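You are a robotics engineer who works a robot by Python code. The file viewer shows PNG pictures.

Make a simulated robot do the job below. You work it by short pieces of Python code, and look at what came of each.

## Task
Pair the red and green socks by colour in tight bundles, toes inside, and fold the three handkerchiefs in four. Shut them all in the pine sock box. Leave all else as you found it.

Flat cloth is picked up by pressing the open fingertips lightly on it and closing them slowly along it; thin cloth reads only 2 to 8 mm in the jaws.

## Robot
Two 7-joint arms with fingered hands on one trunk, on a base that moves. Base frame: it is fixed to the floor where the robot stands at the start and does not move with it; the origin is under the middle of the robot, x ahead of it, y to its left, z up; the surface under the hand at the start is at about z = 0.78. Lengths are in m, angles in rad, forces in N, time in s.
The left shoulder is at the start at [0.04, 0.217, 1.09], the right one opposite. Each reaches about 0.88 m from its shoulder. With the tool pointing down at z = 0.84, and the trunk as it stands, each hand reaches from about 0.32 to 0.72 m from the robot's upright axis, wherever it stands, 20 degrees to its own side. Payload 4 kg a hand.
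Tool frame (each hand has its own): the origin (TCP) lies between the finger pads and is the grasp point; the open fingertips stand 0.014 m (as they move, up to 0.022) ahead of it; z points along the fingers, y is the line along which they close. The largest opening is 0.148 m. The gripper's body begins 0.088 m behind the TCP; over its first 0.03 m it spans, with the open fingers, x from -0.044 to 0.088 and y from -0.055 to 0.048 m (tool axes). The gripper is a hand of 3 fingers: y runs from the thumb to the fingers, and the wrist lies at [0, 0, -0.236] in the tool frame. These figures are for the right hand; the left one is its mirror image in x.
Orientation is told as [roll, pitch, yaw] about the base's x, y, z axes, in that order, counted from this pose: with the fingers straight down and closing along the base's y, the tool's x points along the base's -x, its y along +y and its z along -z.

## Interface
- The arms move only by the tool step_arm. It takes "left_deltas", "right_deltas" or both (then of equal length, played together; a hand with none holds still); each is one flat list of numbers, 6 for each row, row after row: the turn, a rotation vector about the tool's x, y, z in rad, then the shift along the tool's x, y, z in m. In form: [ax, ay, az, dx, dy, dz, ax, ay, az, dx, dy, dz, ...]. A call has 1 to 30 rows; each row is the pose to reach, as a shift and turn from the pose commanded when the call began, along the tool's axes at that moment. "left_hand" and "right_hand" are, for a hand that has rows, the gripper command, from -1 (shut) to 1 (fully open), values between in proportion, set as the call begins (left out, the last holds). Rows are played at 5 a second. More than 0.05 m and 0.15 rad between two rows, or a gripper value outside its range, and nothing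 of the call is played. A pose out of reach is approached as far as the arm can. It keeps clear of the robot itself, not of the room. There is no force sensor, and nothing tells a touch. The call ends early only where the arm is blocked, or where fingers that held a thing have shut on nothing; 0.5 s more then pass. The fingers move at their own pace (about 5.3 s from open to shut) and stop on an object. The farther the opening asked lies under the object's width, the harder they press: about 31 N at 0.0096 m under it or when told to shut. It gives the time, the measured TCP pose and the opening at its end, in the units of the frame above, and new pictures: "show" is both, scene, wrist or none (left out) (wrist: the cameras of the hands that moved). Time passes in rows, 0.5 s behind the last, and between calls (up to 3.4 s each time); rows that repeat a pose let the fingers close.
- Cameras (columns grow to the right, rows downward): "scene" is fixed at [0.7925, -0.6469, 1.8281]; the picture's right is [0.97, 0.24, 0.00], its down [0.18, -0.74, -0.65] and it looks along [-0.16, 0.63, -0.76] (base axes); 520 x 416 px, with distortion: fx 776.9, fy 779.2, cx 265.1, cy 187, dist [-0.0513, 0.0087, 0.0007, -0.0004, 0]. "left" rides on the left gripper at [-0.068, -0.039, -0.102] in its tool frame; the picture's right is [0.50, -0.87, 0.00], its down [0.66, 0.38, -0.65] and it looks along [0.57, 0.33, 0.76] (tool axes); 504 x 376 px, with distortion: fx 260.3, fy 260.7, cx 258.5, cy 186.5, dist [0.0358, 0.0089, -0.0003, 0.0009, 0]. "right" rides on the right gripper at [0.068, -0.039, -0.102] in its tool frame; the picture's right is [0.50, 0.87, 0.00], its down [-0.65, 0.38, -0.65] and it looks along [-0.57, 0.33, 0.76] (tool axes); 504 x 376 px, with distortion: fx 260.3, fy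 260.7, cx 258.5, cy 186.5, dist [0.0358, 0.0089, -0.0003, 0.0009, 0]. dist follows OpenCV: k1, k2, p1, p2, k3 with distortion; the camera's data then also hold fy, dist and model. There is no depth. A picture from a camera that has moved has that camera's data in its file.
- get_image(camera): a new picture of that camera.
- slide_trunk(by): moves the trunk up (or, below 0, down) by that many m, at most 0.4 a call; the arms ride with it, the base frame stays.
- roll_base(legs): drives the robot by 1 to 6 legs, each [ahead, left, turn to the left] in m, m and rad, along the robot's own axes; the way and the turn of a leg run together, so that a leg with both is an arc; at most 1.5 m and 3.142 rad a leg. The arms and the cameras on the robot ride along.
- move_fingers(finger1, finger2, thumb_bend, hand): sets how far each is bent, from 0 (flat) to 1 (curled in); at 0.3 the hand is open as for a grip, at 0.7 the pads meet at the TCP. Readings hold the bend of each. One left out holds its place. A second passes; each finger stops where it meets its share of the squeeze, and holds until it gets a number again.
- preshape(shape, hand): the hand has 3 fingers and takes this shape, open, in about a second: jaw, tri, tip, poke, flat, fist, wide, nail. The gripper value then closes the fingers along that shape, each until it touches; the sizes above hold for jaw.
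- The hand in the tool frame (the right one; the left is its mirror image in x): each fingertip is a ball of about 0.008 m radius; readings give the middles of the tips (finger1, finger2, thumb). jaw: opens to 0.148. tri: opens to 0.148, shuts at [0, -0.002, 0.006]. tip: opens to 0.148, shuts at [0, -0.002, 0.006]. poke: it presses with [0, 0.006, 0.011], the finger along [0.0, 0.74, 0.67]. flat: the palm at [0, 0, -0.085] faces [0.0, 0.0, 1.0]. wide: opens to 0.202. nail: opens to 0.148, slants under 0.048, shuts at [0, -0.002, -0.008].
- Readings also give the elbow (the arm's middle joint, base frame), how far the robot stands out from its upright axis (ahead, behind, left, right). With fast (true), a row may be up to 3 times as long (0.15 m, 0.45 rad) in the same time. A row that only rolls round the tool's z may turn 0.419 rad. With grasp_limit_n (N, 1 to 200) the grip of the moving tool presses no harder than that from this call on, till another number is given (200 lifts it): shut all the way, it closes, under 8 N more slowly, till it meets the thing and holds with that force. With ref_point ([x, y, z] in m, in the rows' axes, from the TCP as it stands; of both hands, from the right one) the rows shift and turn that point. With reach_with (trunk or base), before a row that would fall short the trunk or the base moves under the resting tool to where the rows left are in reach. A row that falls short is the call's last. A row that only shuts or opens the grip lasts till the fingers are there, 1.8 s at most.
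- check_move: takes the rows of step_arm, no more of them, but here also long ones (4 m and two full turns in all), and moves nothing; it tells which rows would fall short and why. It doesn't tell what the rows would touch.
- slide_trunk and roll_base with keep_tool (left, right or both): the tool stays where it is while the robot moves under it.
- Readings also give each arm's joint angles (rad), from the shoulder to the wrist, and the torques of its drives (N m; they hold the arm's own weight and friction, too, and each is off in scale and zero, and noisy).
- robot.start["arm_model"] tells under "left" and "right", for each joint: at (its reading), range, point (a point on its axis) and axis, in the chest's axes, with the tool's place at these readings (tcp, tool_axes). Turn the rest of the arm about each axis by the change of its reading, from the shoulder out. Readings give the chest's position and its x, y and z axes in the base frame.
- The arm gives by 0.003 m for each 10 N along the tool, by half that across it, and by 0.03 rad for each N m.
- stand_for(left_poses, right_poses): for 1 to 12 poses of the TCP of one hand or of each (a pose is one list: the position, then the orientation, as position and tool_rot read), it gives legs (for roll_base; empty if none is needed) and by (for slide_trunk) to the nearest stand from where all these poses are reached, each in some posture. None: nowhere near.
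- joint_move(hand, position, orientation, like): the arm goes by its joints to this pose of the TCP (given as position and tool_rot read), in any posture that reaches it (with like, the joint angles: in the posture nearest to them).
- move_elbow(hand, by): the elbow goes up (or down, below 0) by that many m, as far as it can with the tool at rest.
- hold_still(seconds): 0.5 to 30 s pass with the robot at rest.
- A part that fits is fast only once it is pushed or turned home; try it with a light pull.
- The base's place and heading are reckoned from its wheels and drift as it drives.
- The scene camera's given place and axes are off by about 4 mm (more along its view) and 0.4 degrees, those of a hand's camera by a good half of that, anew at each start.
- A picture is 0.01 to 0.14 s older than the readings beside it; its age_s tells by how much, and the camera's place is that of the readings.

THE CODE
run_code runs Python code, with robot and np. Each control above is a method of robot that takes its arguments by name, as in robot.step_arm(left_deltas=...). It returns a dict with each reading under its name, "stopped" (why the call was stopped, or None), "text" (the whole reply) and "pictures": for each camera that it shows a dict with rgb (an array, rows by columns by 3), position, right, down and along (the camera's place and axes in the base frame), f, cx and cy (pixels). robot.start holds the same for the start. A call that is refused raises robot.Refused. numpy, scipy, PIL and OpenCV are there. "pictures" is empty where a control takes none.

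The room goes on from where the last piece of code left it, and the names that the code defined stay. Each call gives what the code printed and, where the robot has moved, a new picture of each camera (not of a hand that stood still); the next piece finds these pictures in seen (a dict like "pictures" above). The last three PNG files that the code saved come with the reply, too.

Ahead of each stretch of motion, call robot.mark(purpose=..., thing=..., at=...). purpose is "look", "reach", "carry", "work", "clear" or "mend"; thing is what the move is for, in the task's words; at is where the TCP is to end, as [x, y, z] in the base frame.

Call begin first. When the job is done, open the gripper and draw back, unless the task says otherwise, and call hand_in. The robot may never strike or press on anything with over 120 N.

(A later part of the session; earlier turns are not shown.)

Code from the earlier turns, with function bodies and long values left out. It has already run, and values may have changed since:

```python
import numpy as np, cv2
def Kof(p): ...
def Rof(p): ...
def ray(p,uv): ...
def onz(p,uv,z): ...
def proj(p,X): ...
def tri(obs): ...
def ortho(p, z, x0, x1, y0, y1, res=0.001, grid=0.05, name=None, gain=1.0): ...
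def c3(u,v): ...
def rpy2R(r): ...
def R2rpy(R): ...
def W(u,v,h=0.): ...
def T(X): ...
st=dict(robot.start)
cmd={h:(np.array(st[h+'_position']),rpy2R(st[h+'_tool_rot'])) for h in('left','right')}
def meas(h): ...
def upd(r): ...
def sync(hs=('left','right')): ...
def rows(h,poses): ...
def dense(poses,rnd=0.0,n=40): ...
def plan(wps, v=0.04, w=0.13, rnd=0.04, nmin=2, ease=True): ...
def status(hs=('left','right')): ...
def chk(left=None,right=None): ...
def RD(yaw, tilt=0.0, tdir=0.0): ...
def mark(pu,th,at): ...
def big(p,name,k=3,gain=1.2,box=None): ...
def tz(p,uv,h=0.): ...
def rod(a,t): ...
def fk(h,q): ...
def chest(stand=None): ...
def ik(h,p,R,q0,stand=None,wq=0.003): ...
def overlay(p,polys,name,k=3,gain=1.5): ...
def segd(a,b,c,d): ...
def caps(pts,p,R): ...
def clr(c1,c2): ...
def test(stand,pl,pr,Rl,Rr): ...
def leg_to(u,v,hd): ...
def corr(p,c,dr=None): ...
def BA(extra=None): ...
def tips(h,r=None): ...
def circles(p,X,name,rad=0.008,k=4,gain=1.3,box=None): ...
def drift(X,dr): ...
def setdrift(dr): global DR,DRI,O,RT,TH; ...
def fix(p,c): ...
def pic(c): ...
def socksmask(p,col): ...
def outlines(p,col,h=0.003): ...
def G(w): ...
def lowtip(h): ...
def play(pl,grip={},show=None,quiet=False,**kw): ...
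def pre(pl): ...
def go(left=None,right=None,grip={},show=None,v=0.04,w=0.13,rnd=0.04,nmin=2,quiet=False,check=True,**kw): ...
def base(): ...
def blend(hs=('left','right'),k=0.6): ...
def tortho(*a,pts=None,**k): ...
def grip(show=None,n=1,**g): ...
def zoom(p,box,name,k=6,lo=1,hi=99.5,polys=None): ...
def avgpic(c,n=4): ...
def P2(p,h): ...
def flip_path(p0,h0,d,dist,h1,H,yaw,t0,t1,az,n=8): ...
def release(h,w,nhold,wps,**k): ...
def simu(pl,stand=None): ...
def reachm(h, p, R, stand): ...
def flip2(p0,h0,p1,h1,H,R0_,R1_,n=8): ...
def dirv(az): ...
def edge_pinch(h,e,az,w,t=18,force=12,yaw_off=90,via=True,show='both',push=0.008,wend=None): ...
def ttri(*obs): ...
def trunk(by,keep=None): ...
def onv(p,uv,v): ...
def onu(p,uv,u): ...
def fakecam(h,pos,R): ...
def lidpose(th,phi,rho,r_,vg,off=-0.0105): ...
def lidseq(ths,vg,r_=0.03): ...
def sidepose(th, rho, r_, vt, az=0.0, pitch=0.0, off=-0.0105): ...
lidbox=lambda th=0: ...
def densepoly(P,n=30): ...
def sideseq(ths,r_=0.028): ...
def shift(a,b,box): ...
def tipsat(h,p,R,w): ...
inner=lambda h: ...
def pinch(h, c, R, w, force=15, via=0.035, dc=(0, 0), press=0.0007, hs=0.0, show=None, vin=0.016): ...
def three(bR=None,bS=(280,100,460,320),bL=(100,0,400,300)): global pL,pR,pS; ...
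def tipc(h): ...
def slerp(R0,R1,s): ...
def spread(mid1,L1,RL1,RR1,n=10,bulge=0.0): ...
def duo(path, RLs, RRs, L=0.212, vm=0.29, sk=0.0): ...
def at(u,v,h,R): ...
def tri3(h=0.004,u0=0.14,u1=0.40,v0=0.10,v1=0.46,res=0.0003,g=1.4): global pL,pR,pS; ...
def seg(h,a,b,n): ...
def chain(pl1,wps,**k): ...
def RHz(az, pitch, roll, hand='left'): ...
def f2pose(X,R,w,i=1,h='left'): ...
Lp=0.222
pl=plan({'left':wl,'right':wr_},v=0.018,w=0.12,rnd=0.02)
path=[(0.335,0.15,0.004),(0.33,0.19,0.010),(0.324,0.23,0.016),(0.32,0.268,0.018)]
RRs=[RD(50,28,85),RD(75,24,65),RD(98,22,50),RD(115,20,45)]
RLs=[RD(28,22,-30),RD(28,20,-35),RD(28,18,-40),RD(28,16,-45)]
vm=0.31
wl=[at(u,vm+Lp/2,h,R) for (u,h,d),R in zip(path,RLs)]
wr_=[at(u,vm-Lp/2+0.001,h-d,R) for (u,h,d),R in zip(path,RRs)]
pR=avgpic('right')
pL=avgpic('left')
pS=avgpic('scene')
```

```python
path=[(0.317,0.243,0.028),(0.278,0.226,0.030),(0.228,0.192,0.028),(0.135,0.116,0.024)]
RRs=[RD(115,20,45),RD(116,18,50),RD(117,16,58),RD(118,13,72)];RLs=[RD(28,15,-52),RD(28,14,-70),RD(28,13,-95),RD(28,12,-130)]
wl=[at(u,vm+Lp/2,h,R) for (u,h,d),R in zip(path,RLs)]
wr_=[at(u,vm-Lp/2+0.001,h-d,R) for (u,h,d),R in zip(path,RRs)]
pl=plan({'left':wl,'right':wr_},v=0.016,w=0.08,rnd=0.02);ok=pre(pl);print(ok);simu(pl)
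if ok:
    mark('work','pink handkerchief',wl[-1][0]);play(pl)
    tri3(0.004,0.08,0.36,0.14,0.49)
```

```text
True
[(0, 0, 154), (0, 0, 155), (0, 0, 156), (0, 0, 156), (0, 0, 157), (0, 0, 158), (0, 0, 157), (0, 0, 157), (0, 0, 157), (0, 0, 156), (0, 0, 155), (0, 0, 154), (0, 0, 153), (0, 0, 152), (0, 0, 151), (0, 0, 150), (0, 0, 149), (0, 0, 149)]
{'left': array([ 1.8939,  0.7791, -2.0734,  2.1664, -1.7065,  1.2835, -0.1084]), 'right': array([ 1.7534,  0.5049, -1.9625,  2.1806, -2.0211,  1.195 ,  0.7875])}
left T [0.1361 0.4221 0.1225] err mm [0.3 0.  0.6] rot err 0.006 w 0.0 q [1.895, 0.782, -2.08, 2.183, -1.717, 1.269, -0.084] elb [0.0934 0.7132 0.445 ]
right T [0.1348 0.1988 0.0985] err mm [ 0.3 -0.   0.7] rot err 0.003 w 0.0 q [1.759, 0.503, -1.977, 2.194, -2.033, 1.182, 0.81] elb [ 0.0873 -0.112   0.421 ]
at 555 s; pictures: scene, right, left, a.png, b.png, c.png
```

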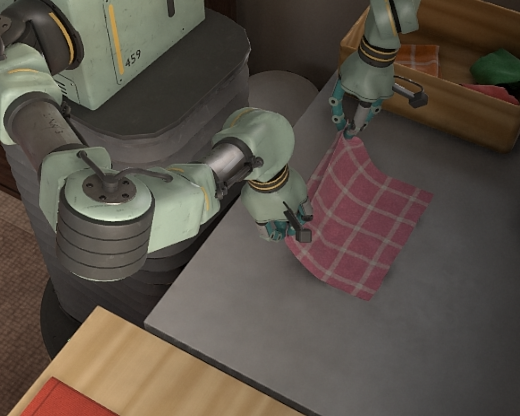

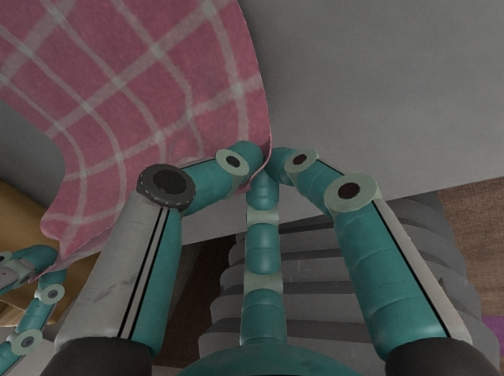

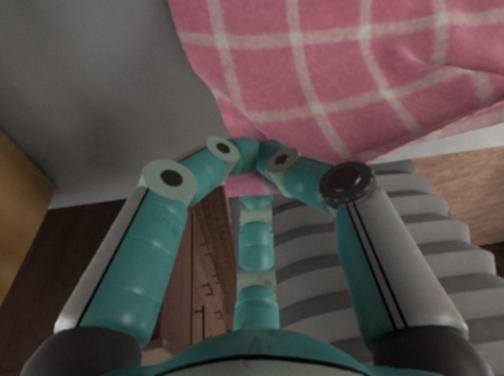

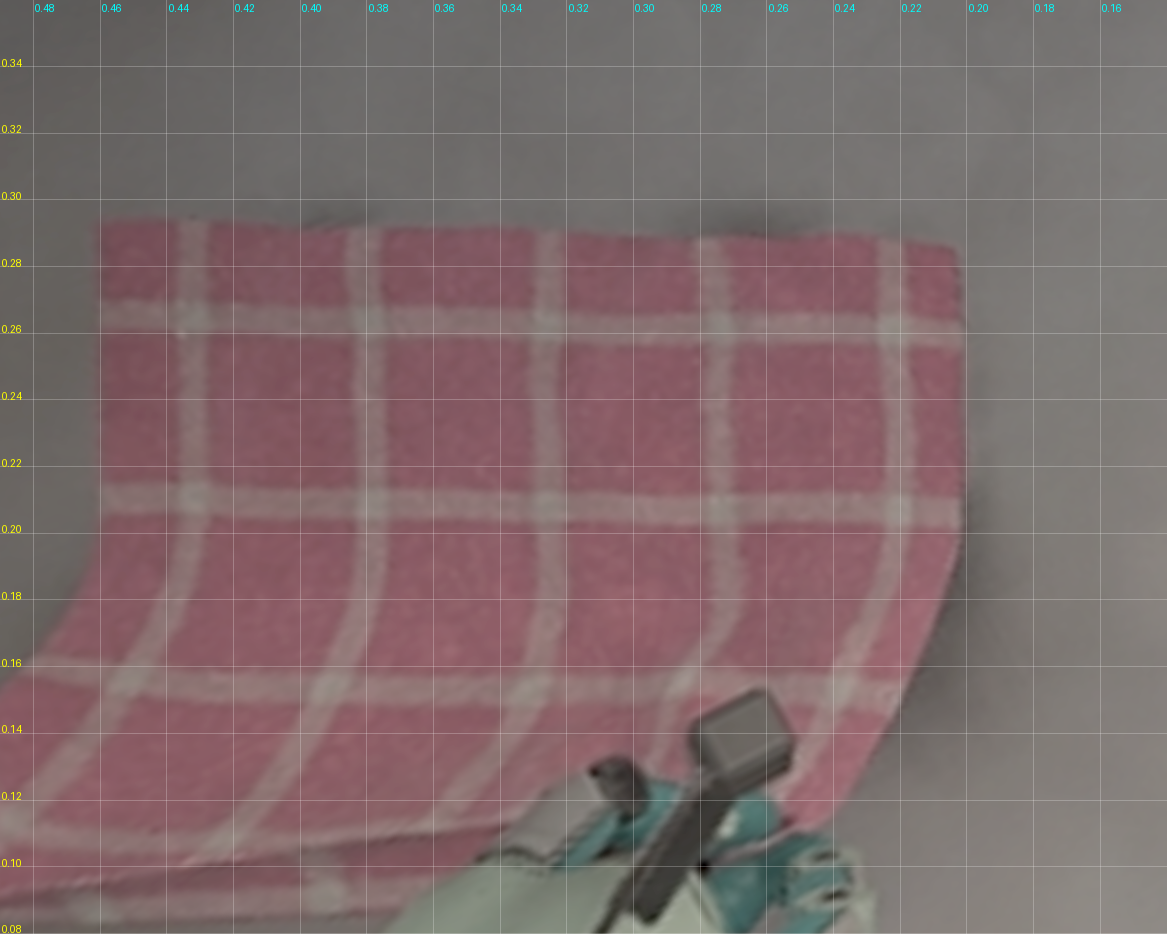

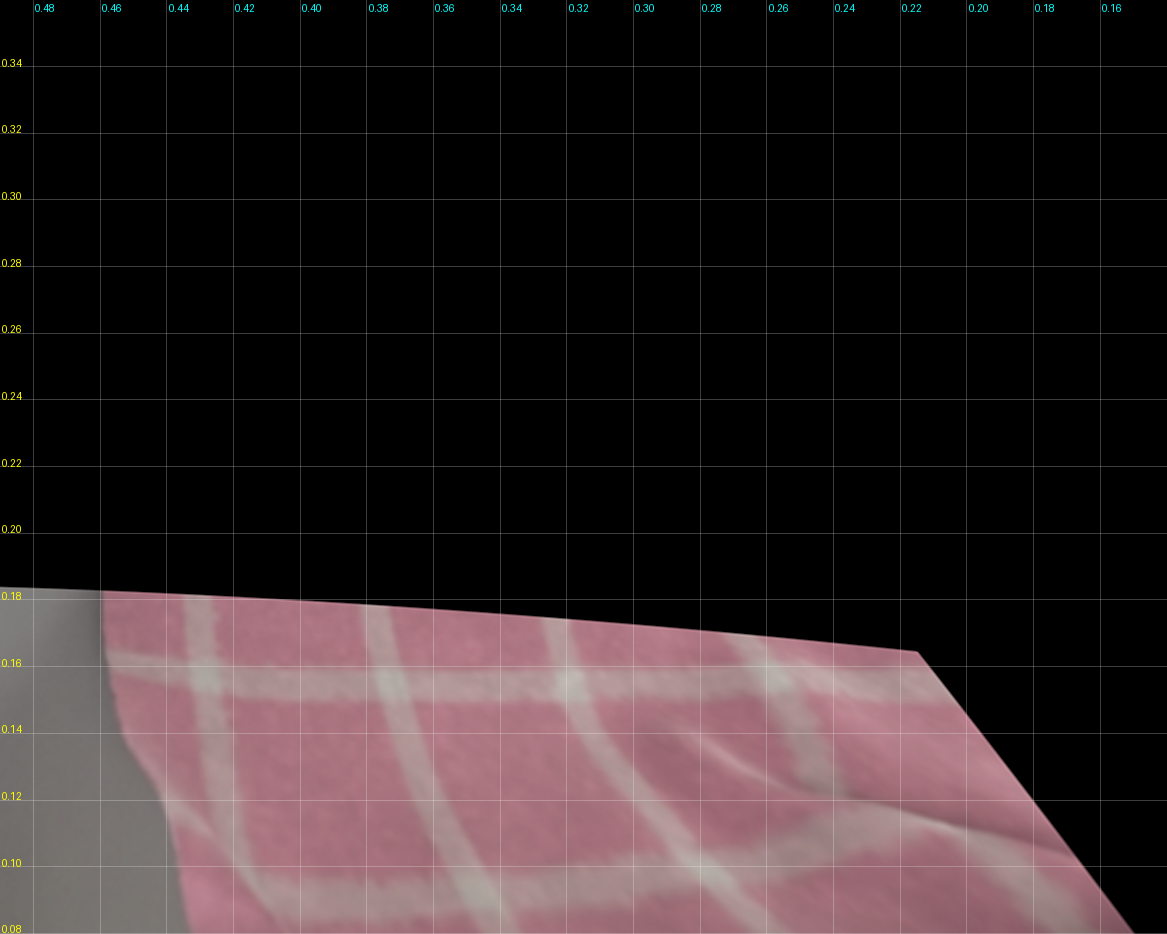

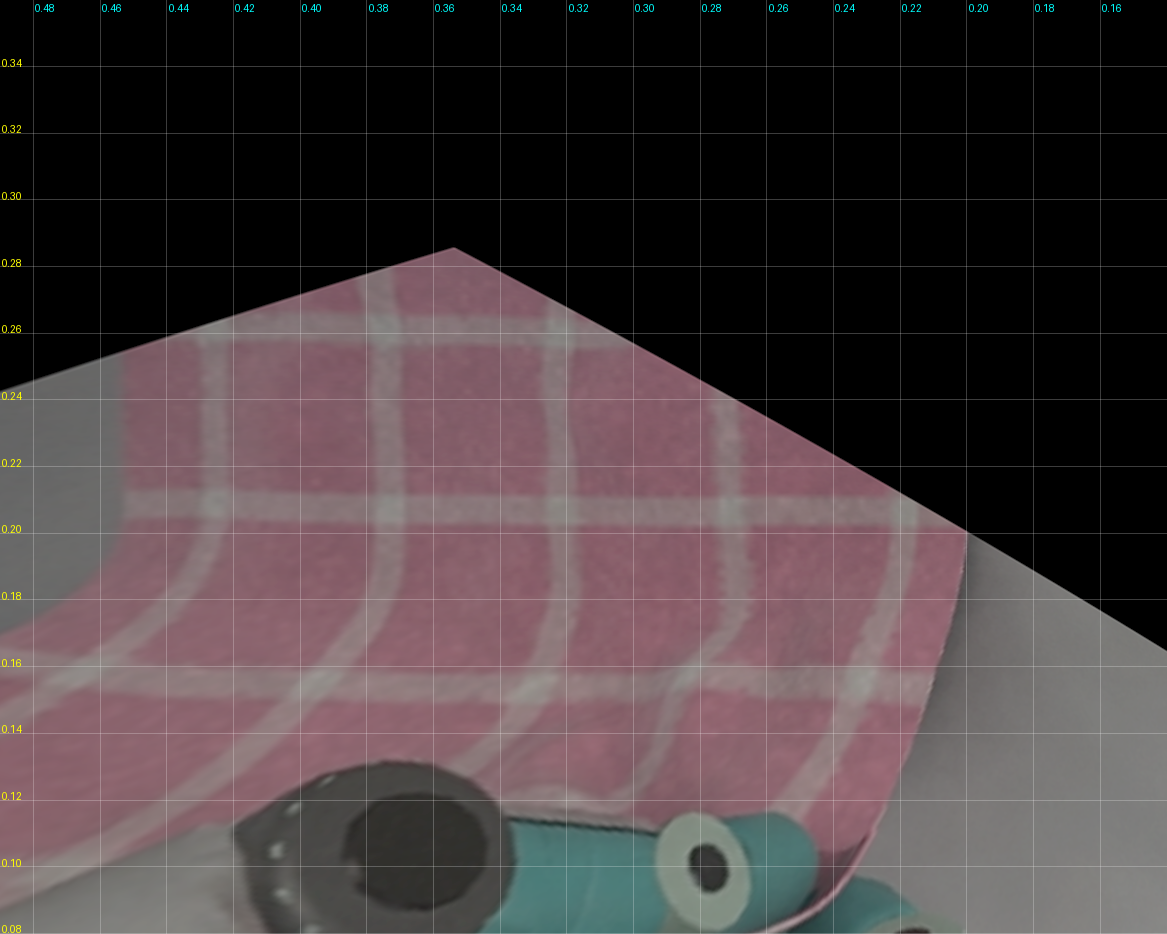

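```python
Lp=0.223
path=[(0.172,0.106,0.016,0.320),(0.215,0.078,0.010,0.326),(0.248,0.044,0.004,0.328),(0.275,0.019,0.001,0.328)]
RRs=[RD(118,15,65),RD(116,18,55),RD(114,21,48),RD(112,24,45)];RLs=[RD(28,14,-140),RD(28,16,-148),RD(28,18,-152),RD(28,20,-155)]
wl=[at(u,vm+Lp/2,h,R) for (u,h,d,vm),R in zip(path,RLs)]
wr_=[at(u-0.004,vm-Lp/2,h-d,R) for (u,h,d,vm),R in zip(path,RRs)]
mark('work','pink handkerchief',wl[-1][0])
go(left=wl,right=wr_,v=0.016,w=0.09,rnd=0.02)
tri3(0.008,0.10,0.36,0.14,0.49)
```

```text
left T [0.2774 0.4407 0.0254] err mm [0.6 0.2 0.8] rot err 0.005 w 0.0 q [1.614, 0.522, -2.117, 1.286, -1.44, 1.445, -0.85] elb [0.1483 0.6301 0.37  ]
right T [0.2697 0.2148 0.0239] err mm [ 0.4 -0.1  0.4] rot err 0.001 w 0.0 q [1.539, 0.433, -1.979, 1.791, -2.241, 0.956, 0.831] elb [ 0.1018 -0.0902  0.349 ]
at 559 s; pictures: scene, right, left, a.png, b.png, c.png
```

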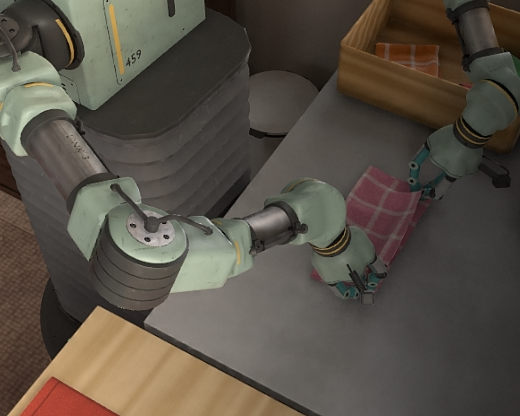

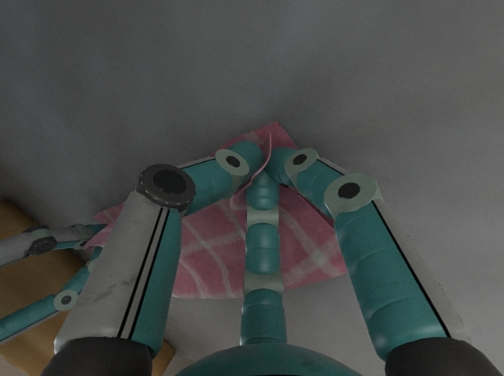

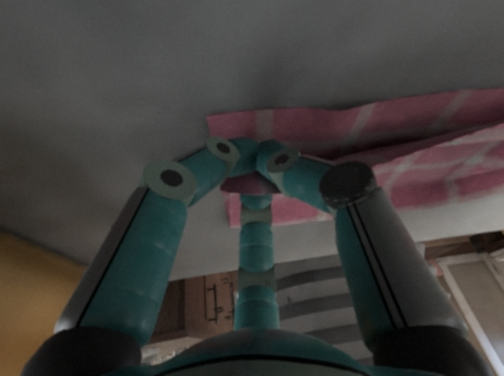

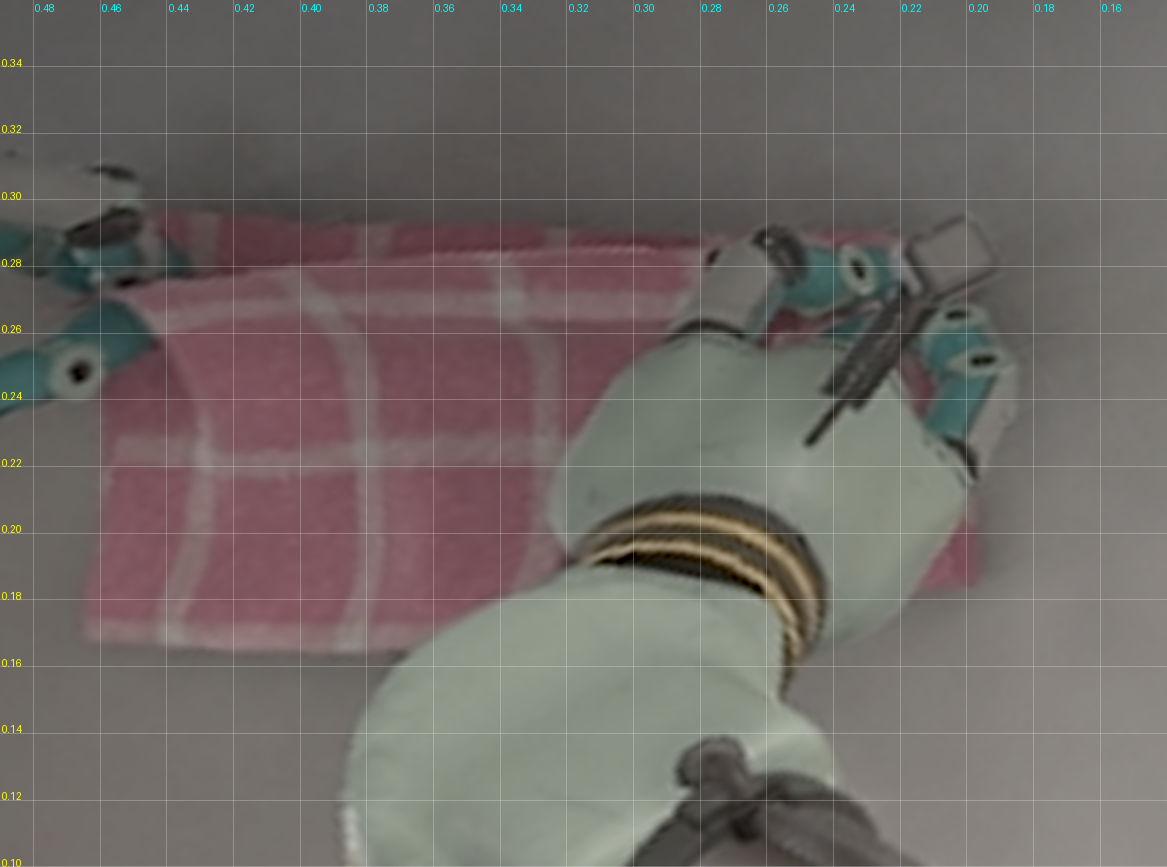

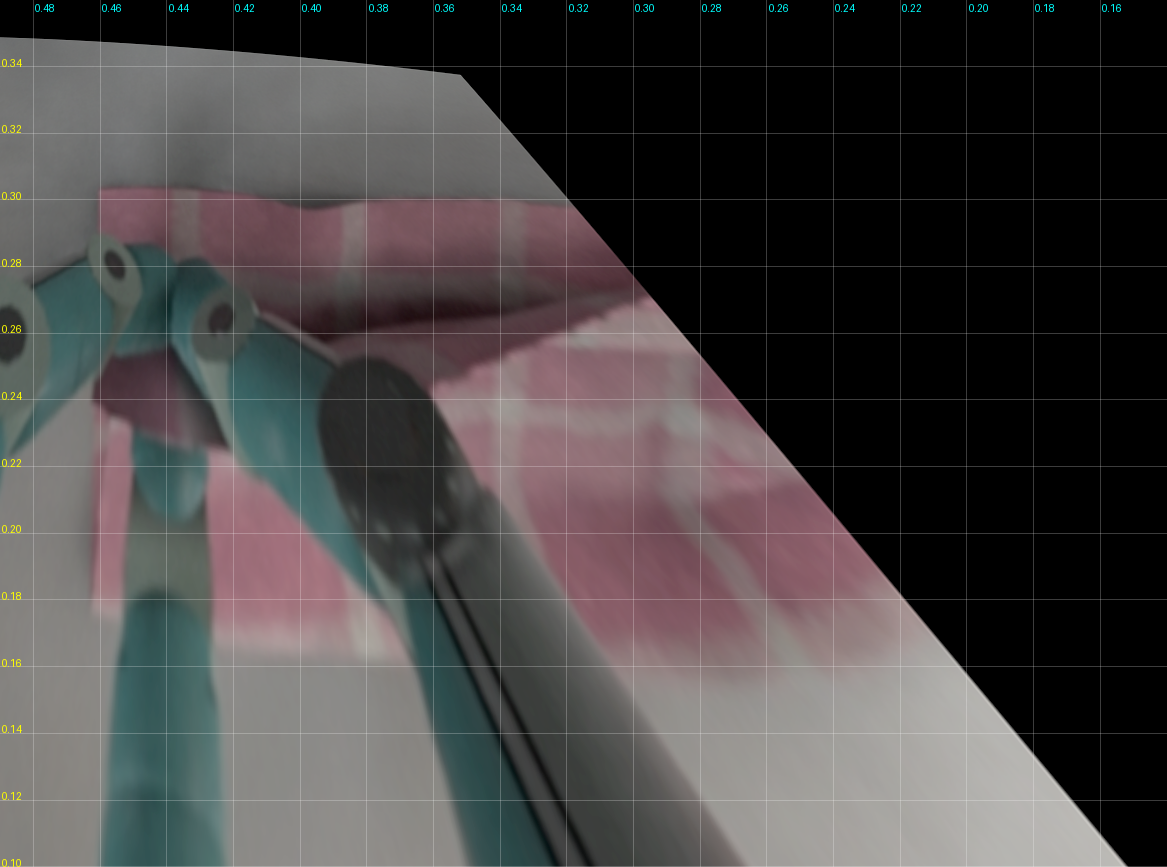

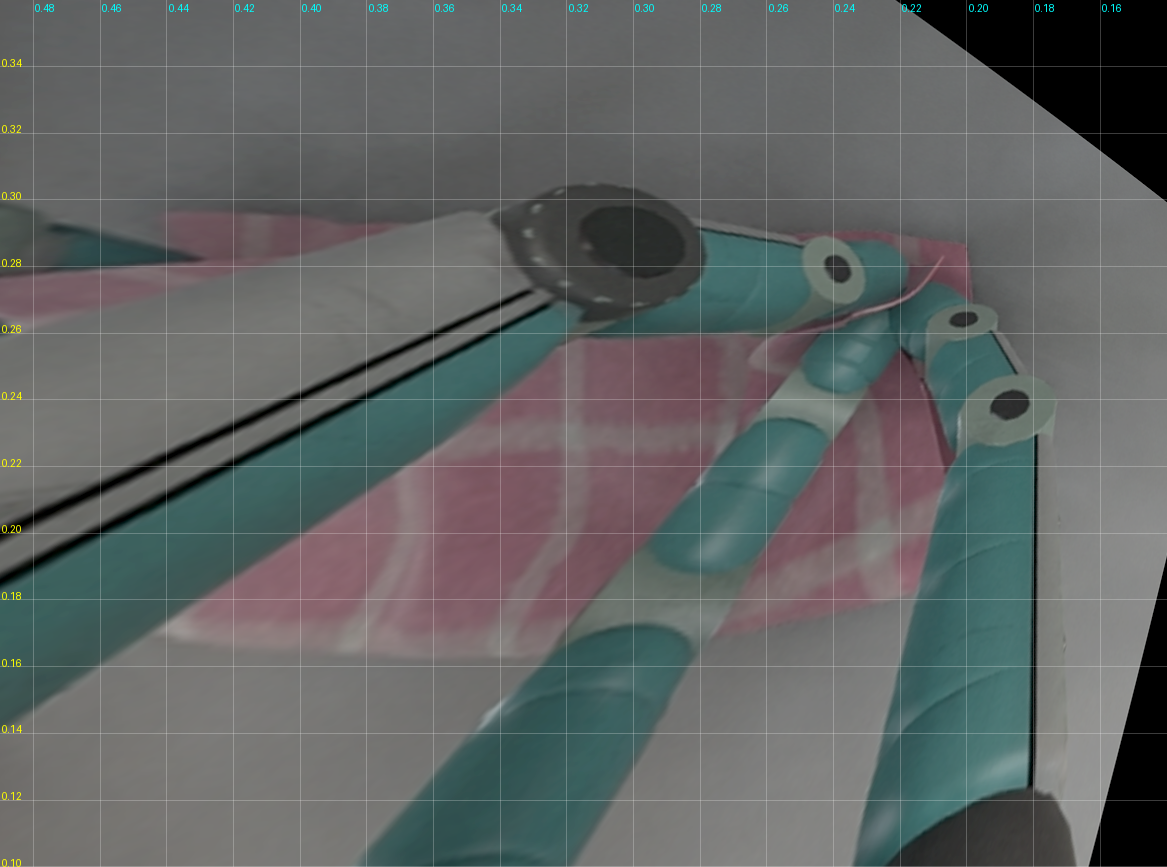

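```python
Lp=0.225
path=[(0.245,0.05,0.003),(0.205,0.086,0.006),(0.160,0.108,0.008),(0.205,0.090,0.003),(0.247,0.052,0.0),(0.276,0.020,-0.002)]
RRs=[RD(122,30,48),RD(134,36,54),RD(144,40,58),RD(144,46,56),RD(144,50,54),RD(144,50,54)];RLs=[RD(28,20,-155)]*6
wl=[at(u,0.4395,h,R) for (u,h,d),R in zip(path,RLs)]
wr_=[at(u-0.004,0.4395-Lp,h-d,R) for (u,h,d),R in zip(path,RRs)]
pl1=plan({'left':wl[:3],'right':wr_[:3]},v=0.02,w=0.1,rnd=0.02)
pl=chain(pl1,{'left':wl[3:],'right':wr_[3:]},v=0.016,w=0.1,rnd=0.02)
ok=pre(pl);print(ok,len(pl['left']));simu(pl)
q,e,pts=ik('right',*wr_[2],np.array(st['right_joint angles']));print(q,e,T(pts))
q,e,pts=ik('right',*wr_[-1],q);print(q,e,T(pts))
```

```text
True 22
[(0, 0, 163), (0, 0, 167), (0, 0, 171), (0, 0, 175), (0, 0, 178), (0, 0, 182), (0, 0, 185), (0, 0, 187), (0, 0, 189), (0, 0, 190), (0, 0, 190), (0, 0, 192), (0, 0, 194), (0, 0, 196), (0, 0, 197), (0, 0, 198), (0, 0, 198), (0, 0, 199), (0, 0, 199), (0, 0, 199), (0, 0, 199), (0, 0, 199)]
{'left': array([ 1.6139,  0.5115, -2.115 ,  1.2567, -1.4352,  1.469 , -0.8804]), 'right': array([ 1.3759,  0.6589, -1.9572,  1.8666, -2.6498,  0.418 ,  0.7002])}
[ 1.6085  0.733  -1.9728  2.3486 -2.5723  0.8578  0.691 ] 5.1665032167923755e-05 [[-0.2223  0.1352  0.3717]
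 [-0.2281  0.0653  0.3716]
 [-0.153  -0.0144  0.3745]
 [ 0.0427 -0.1816  0.3704]
 [ 0.0724 -0.0985  0.3383]
 [ 0.0736  0.0827  0.2851]
 [ 0.0924  0.1127  0.243 ]]
[ 1.3584  0.6643 -1.931   1.8669 -2.6229  0.4312  0.6539] 5.736243241580675e-05 [[-0.2223  0.1352  0.3717]
 [-0.2281  0.0653  0.3716]
 [-0.1496 -0.0089  0.3533]
 [ 0.05   -0.1613  0.2966]
 [ 0.1034 -0.098   0.2524]
 [ 0.163   0.0647  0.1773]
 [ 0.1878  0.0988  0.142 ]]
at 559 s; pictures: scene
```

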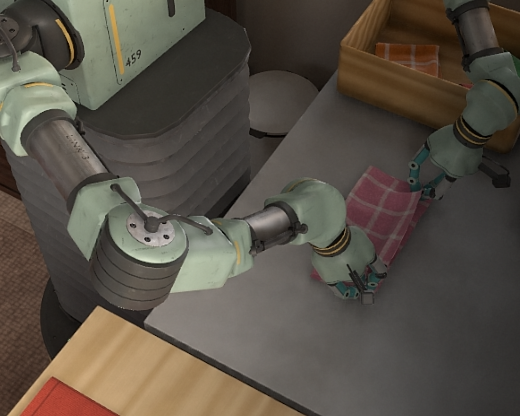

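```python
mark('mend','pink handkerchief',wr_[-1][0])
play(pl)
tri3(0.008,0.10,0.36,0.14,0.49)
```

```text
left T [0.2782 0.4403 0.0267] err mm [ 0.3 -0.2  1.1] rot err 0.007 w 0.0 q [1.616, 0.52, -2.117, 1.283, -1.44, 1.447, -0.852] elb [0.1485 0.6291 0.371 ]
right T [0.2698 0.2103 0.0265] err mm [ 0.4 -0.6  0.6] rot err 0.002 w 0.0 q [1.299, 0.682, -1.855, 1.874, -2.585, 0.471, 0.548] elb [ 0.0409 -0.1648  0.282 ]
at 564 s; pictures: scene, right, a.png, b.png, c.png
```

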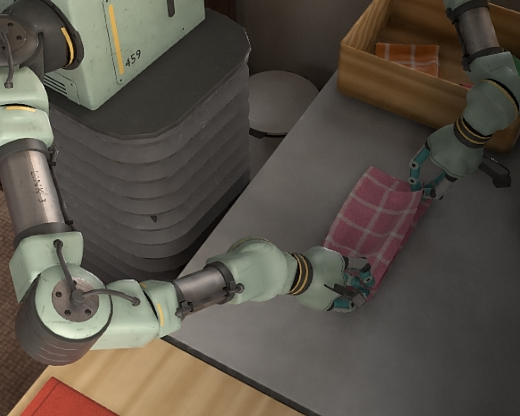

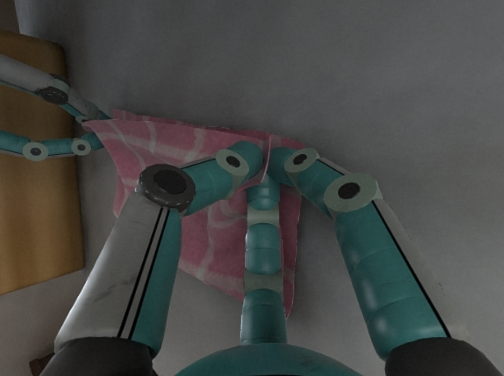

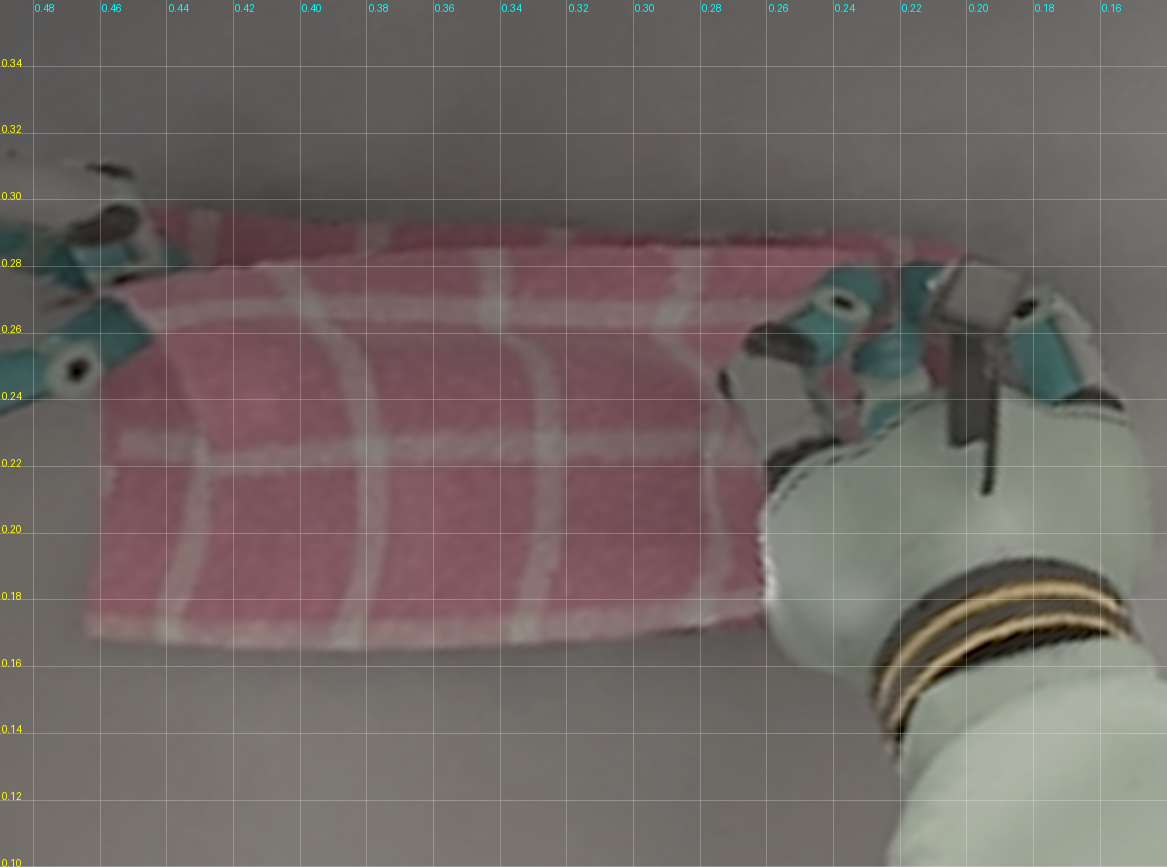

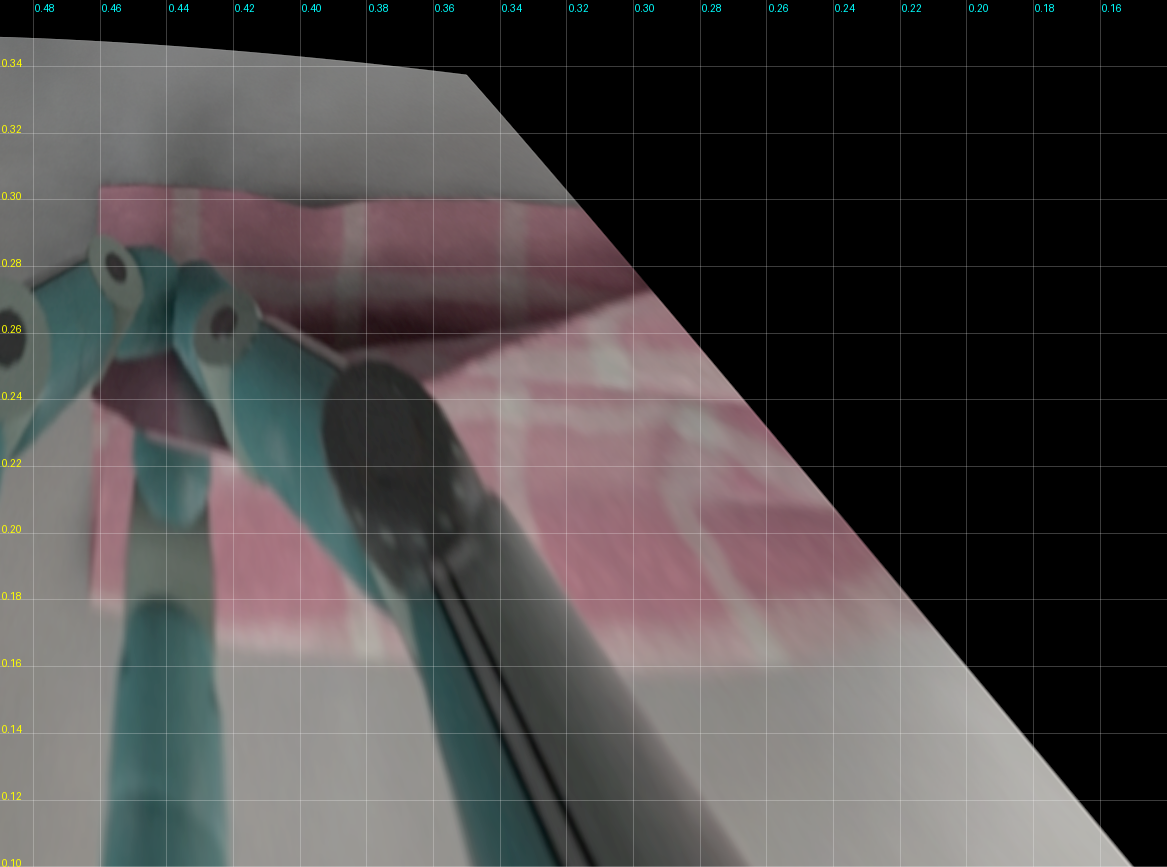

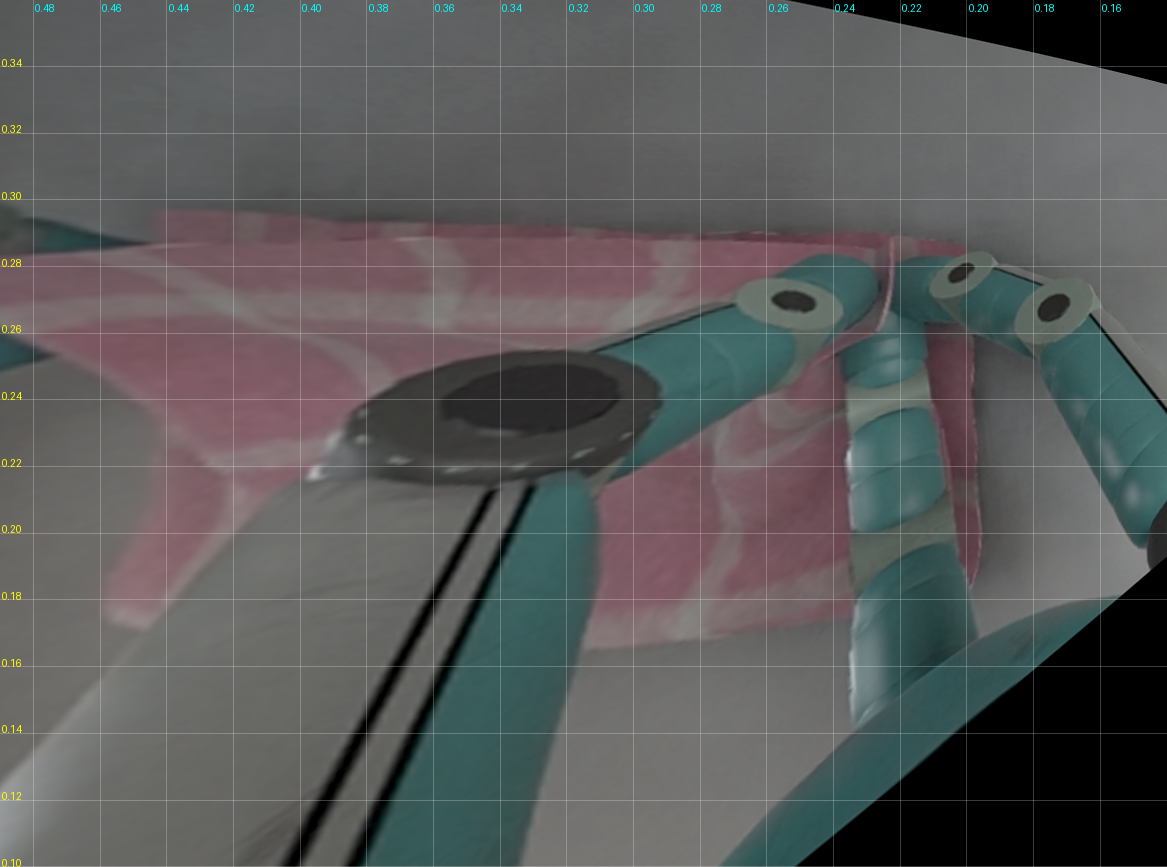

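```python
RLx=cmd['left'][1];RRx=cmd['right'][1]
L0=T(tipc('left'));R0=T(tipc('right'))
pl1={'left':[at(*(L0+np.array([0.0015*i,0.0005*i,0.0012*i])),RLx) for i in range(1,7)],
     'right':[at(*(R0+np.array([0,-0.0015*i,0.0014*i])),RRx) for i in range(1,7)]}
RC2=RD(30)
wl=[at(L0[0]+0.026,L0[1]+0.008,0.042,RLx),at(0.27,0.42,0.085,RD(29,10,-155)),at(0.185,0.345,0.085,RC2)]
wr_=[at(R0[0]+0.002,R0[1]-0.04,0.045,RRx),at(0.26,0.12,0.09,RD(135,40,54)),at(0.25,0.07,0.14,RD(120,25,50))]
pl=chain(pl1,{'left':wl,'right':wr_},v=0.022,w=0.1,rnd=0.025)
ok=pre(pl);print(ok,len(pl['left']))
if ok:
    mark('clear','pink handkerchief',wl[-1][0]);play(pl,grip={'left':G(0.0475),'right':G(0.04)})
    tri3(0.008,0.10,0.36,0.14,0.49)
```

```text
True 18
left T [0.1853 0.3449 0.0915] err mm [ 0.3 -0.2  0.5] rot err 0.004 w 0.048 q [1.852, 0.412, -2.112, 1.993, -1.855, 1.278, 0.173] elb [0.151  0.5913 0.452 ]
right T [0.2492 0.0679 0.1461] err mm [ 0.7 -0.4  0.7] rot err 0.004 w 0.04 q [1.955, 0.81, -2.169, 1.951, -1.714, 0.878, 0.227] elb [ 0.0067 -0.2015  0.457 ]
at 569 s; pictures: scene, right, left, a.png, b.png, c.png
```

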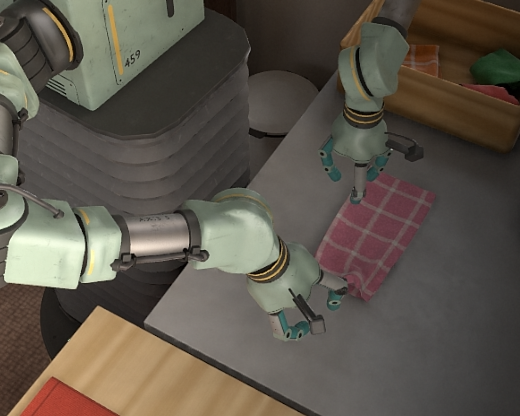

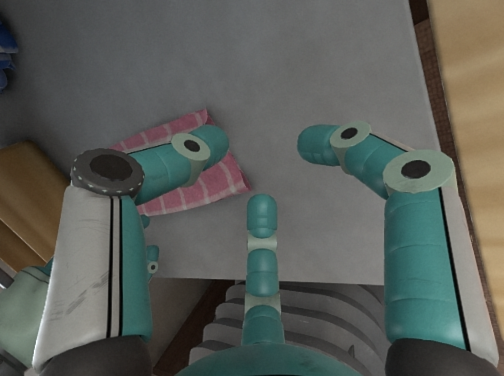

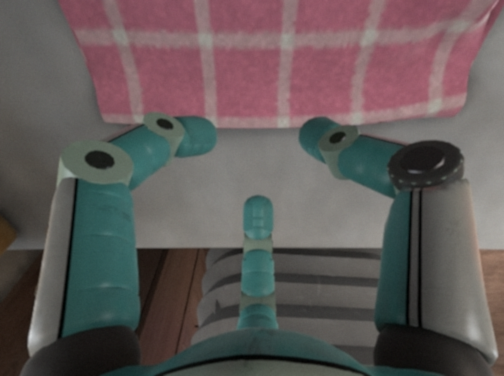

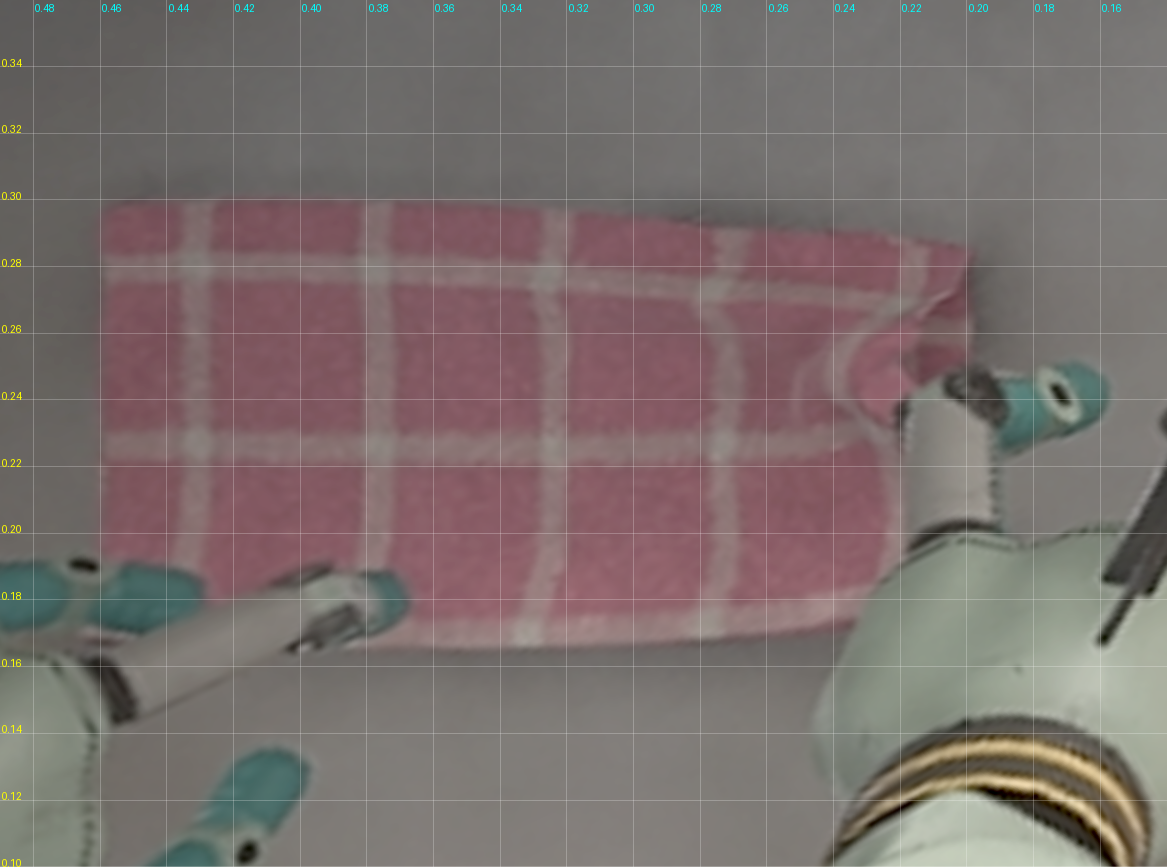

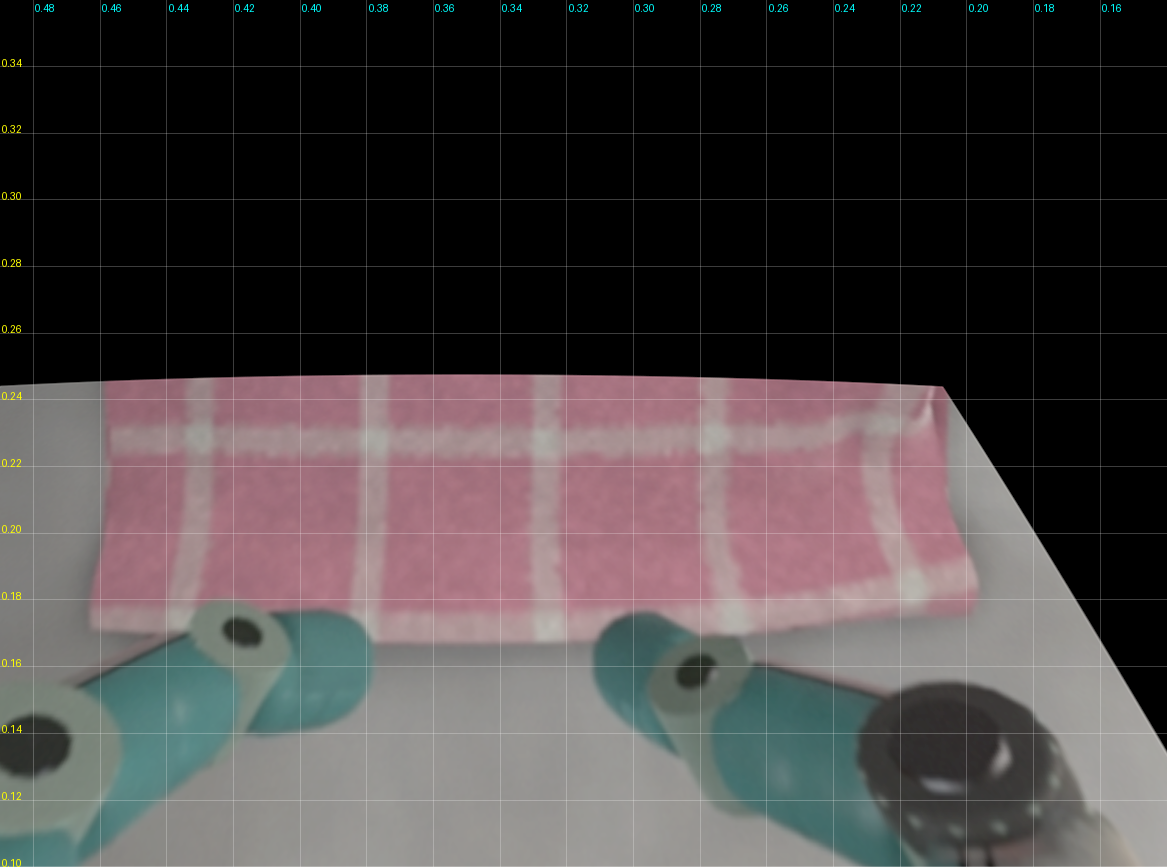

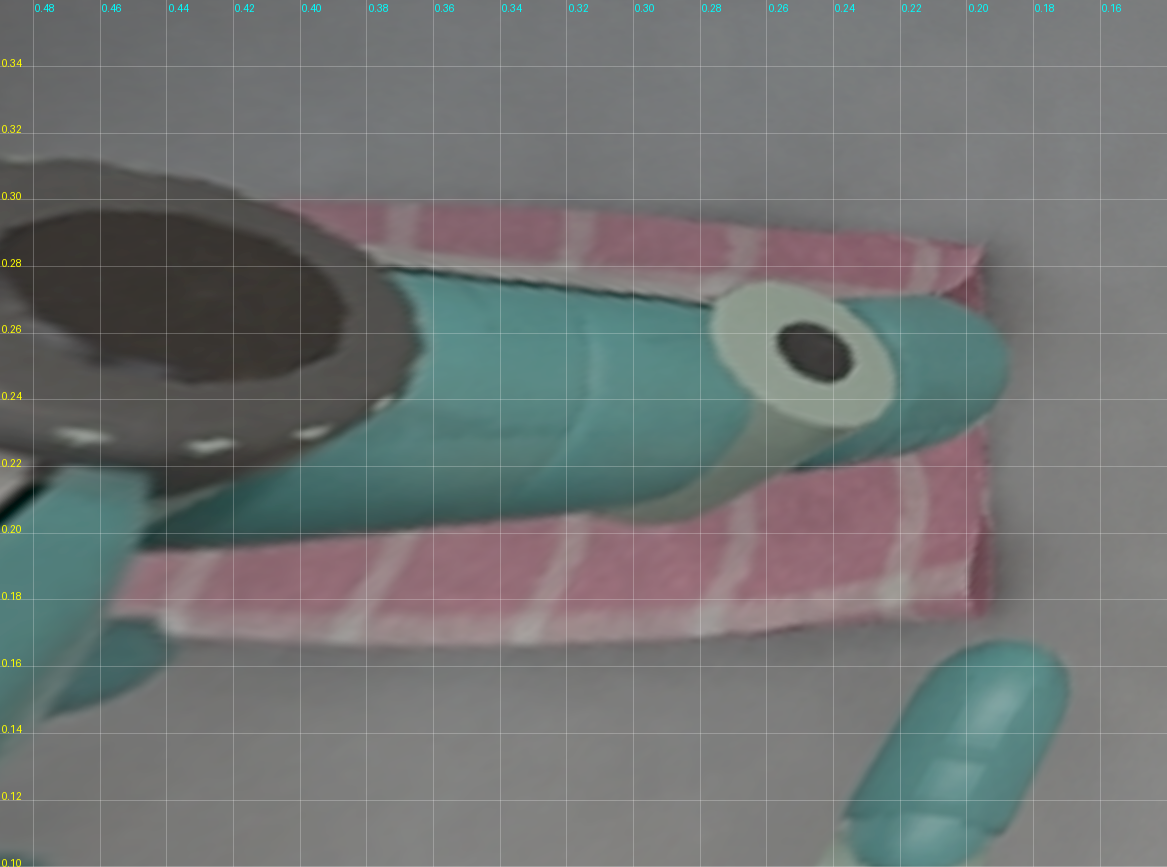

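```python
uc=0.167;vmid=0.3295
mark('reach','pink handkerchief',W(uc,vmid,0.015))
r=pinch('left',(uc-0.0055,vmid),RC2,0.0475,via=0.03,dc=(0.012,0),press=0.002)
pL=pic('left');zoom(pL,(120,0,400,260),'a.png',k=4)
print(st['left_gripper_width'])
```

```text
left T [0.1628 0.3291 0.0165] err mm [ 1.1 -0.7  2.3] rot err 0.004 w 0.0483 q [1.7, 0.335, -2.173, 1.986, -2.025, 1.189, 0.36] elb [0.1656 0.5653 0.399 ]
[0.0021 0.0038 0.0027]
left T [0.1743 0.329  0.0178] err mm [ 0.6 -0.7  3.6] rot err 0.004 w 0.0 q [1.702, 0.337, -2.169, 1.946, -1.995, 1.187, 0.307] elb [0.1657 0.5654 0.4   ]
[[-0.009, 0.0073, 0.0081], [0.0071, 0.0061, 0.0071], [-0.0001, -0.0057, 0.0069]] [0.0017 0.0027 0.0029]
0.0
at 574 s; pictures: scene, left, a.png
```

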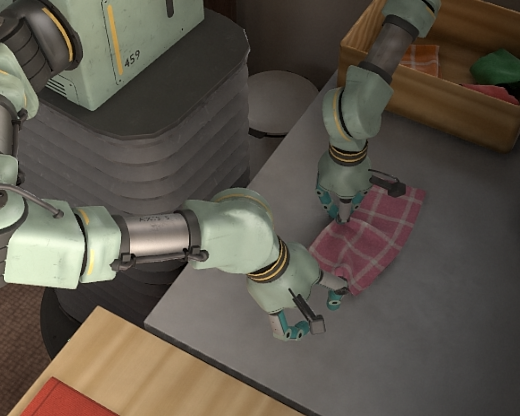

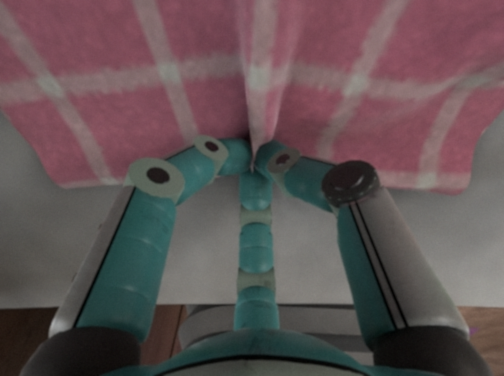

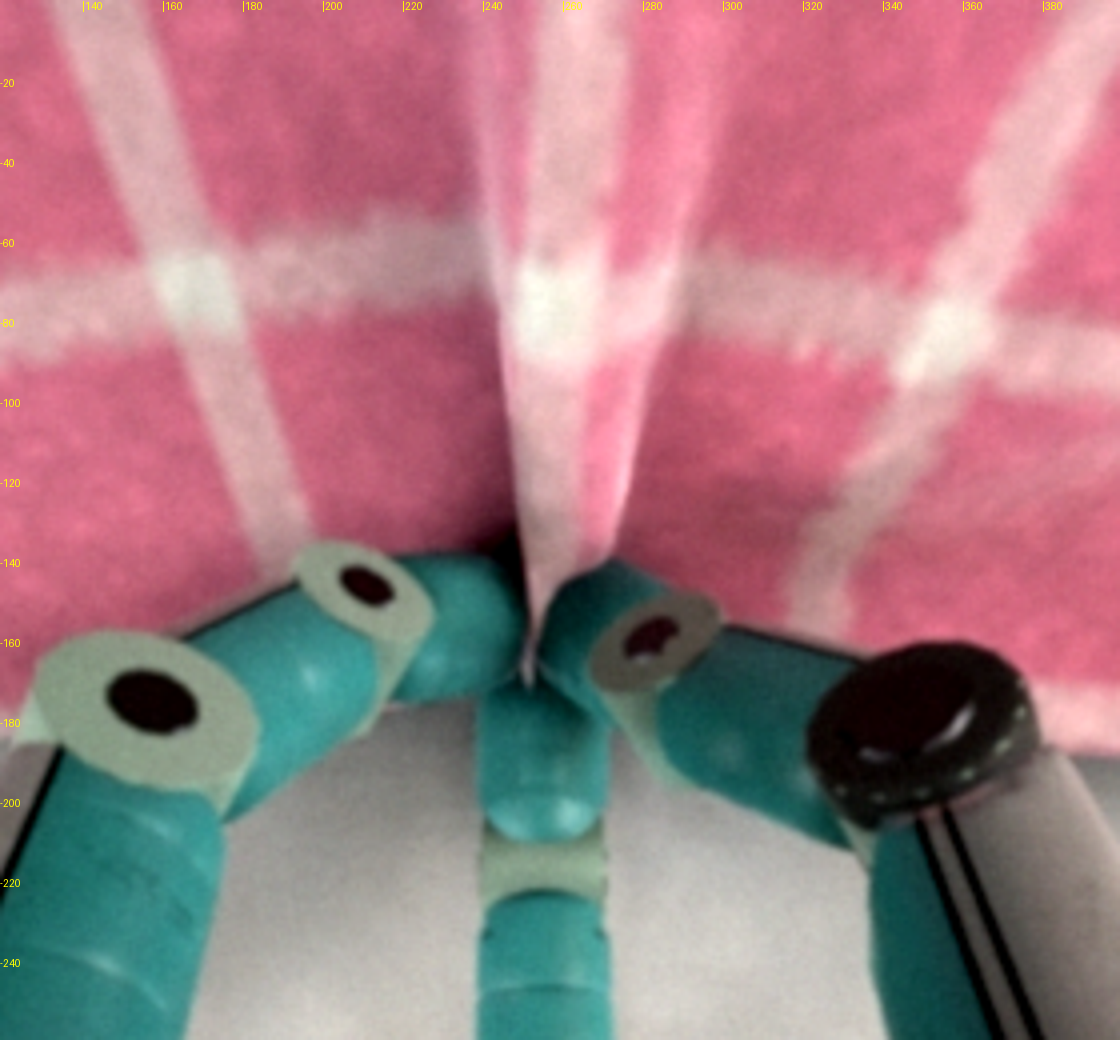

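```python
u0=uc+0.0065
wl=[at(u0,vmid,0.04,RC2),at(u0-0.015,vmid,0.085,RC2),at(u0-0.03,vmid+0.002,0.14,RC2),at(u0-0.025,vmid+0.02,0.225,RC2)]
mark('work','pink handkerchief',wl[-1][0])
go(left=wl,v=0.016,rnd=0.02)
pR=avgpic('right');pL=avgpic('left');pS=avgpic('scene')
zoom(pR,(0,100,330,376),'a.png',k=3,lo=1,hi=97)
zoom(pS,(280,60,420,260),'b.png',k=5,lo=1,hi=95)
zoom(pL,(130,0,400,230),'c.png',k=4)
```

```text
left T [0.1489 0.3498 0.2314] err mm [0.5 0.2 0.4] rot err 0.004 w 0.0 q [2.133, 0.476, -1.962, 2.103, -1.613, 1.477, 0.07] elb [0.1085 0.6166 0.542 ]
at 578 s; pictures: scene, left, a.png, b.png, c.png
```

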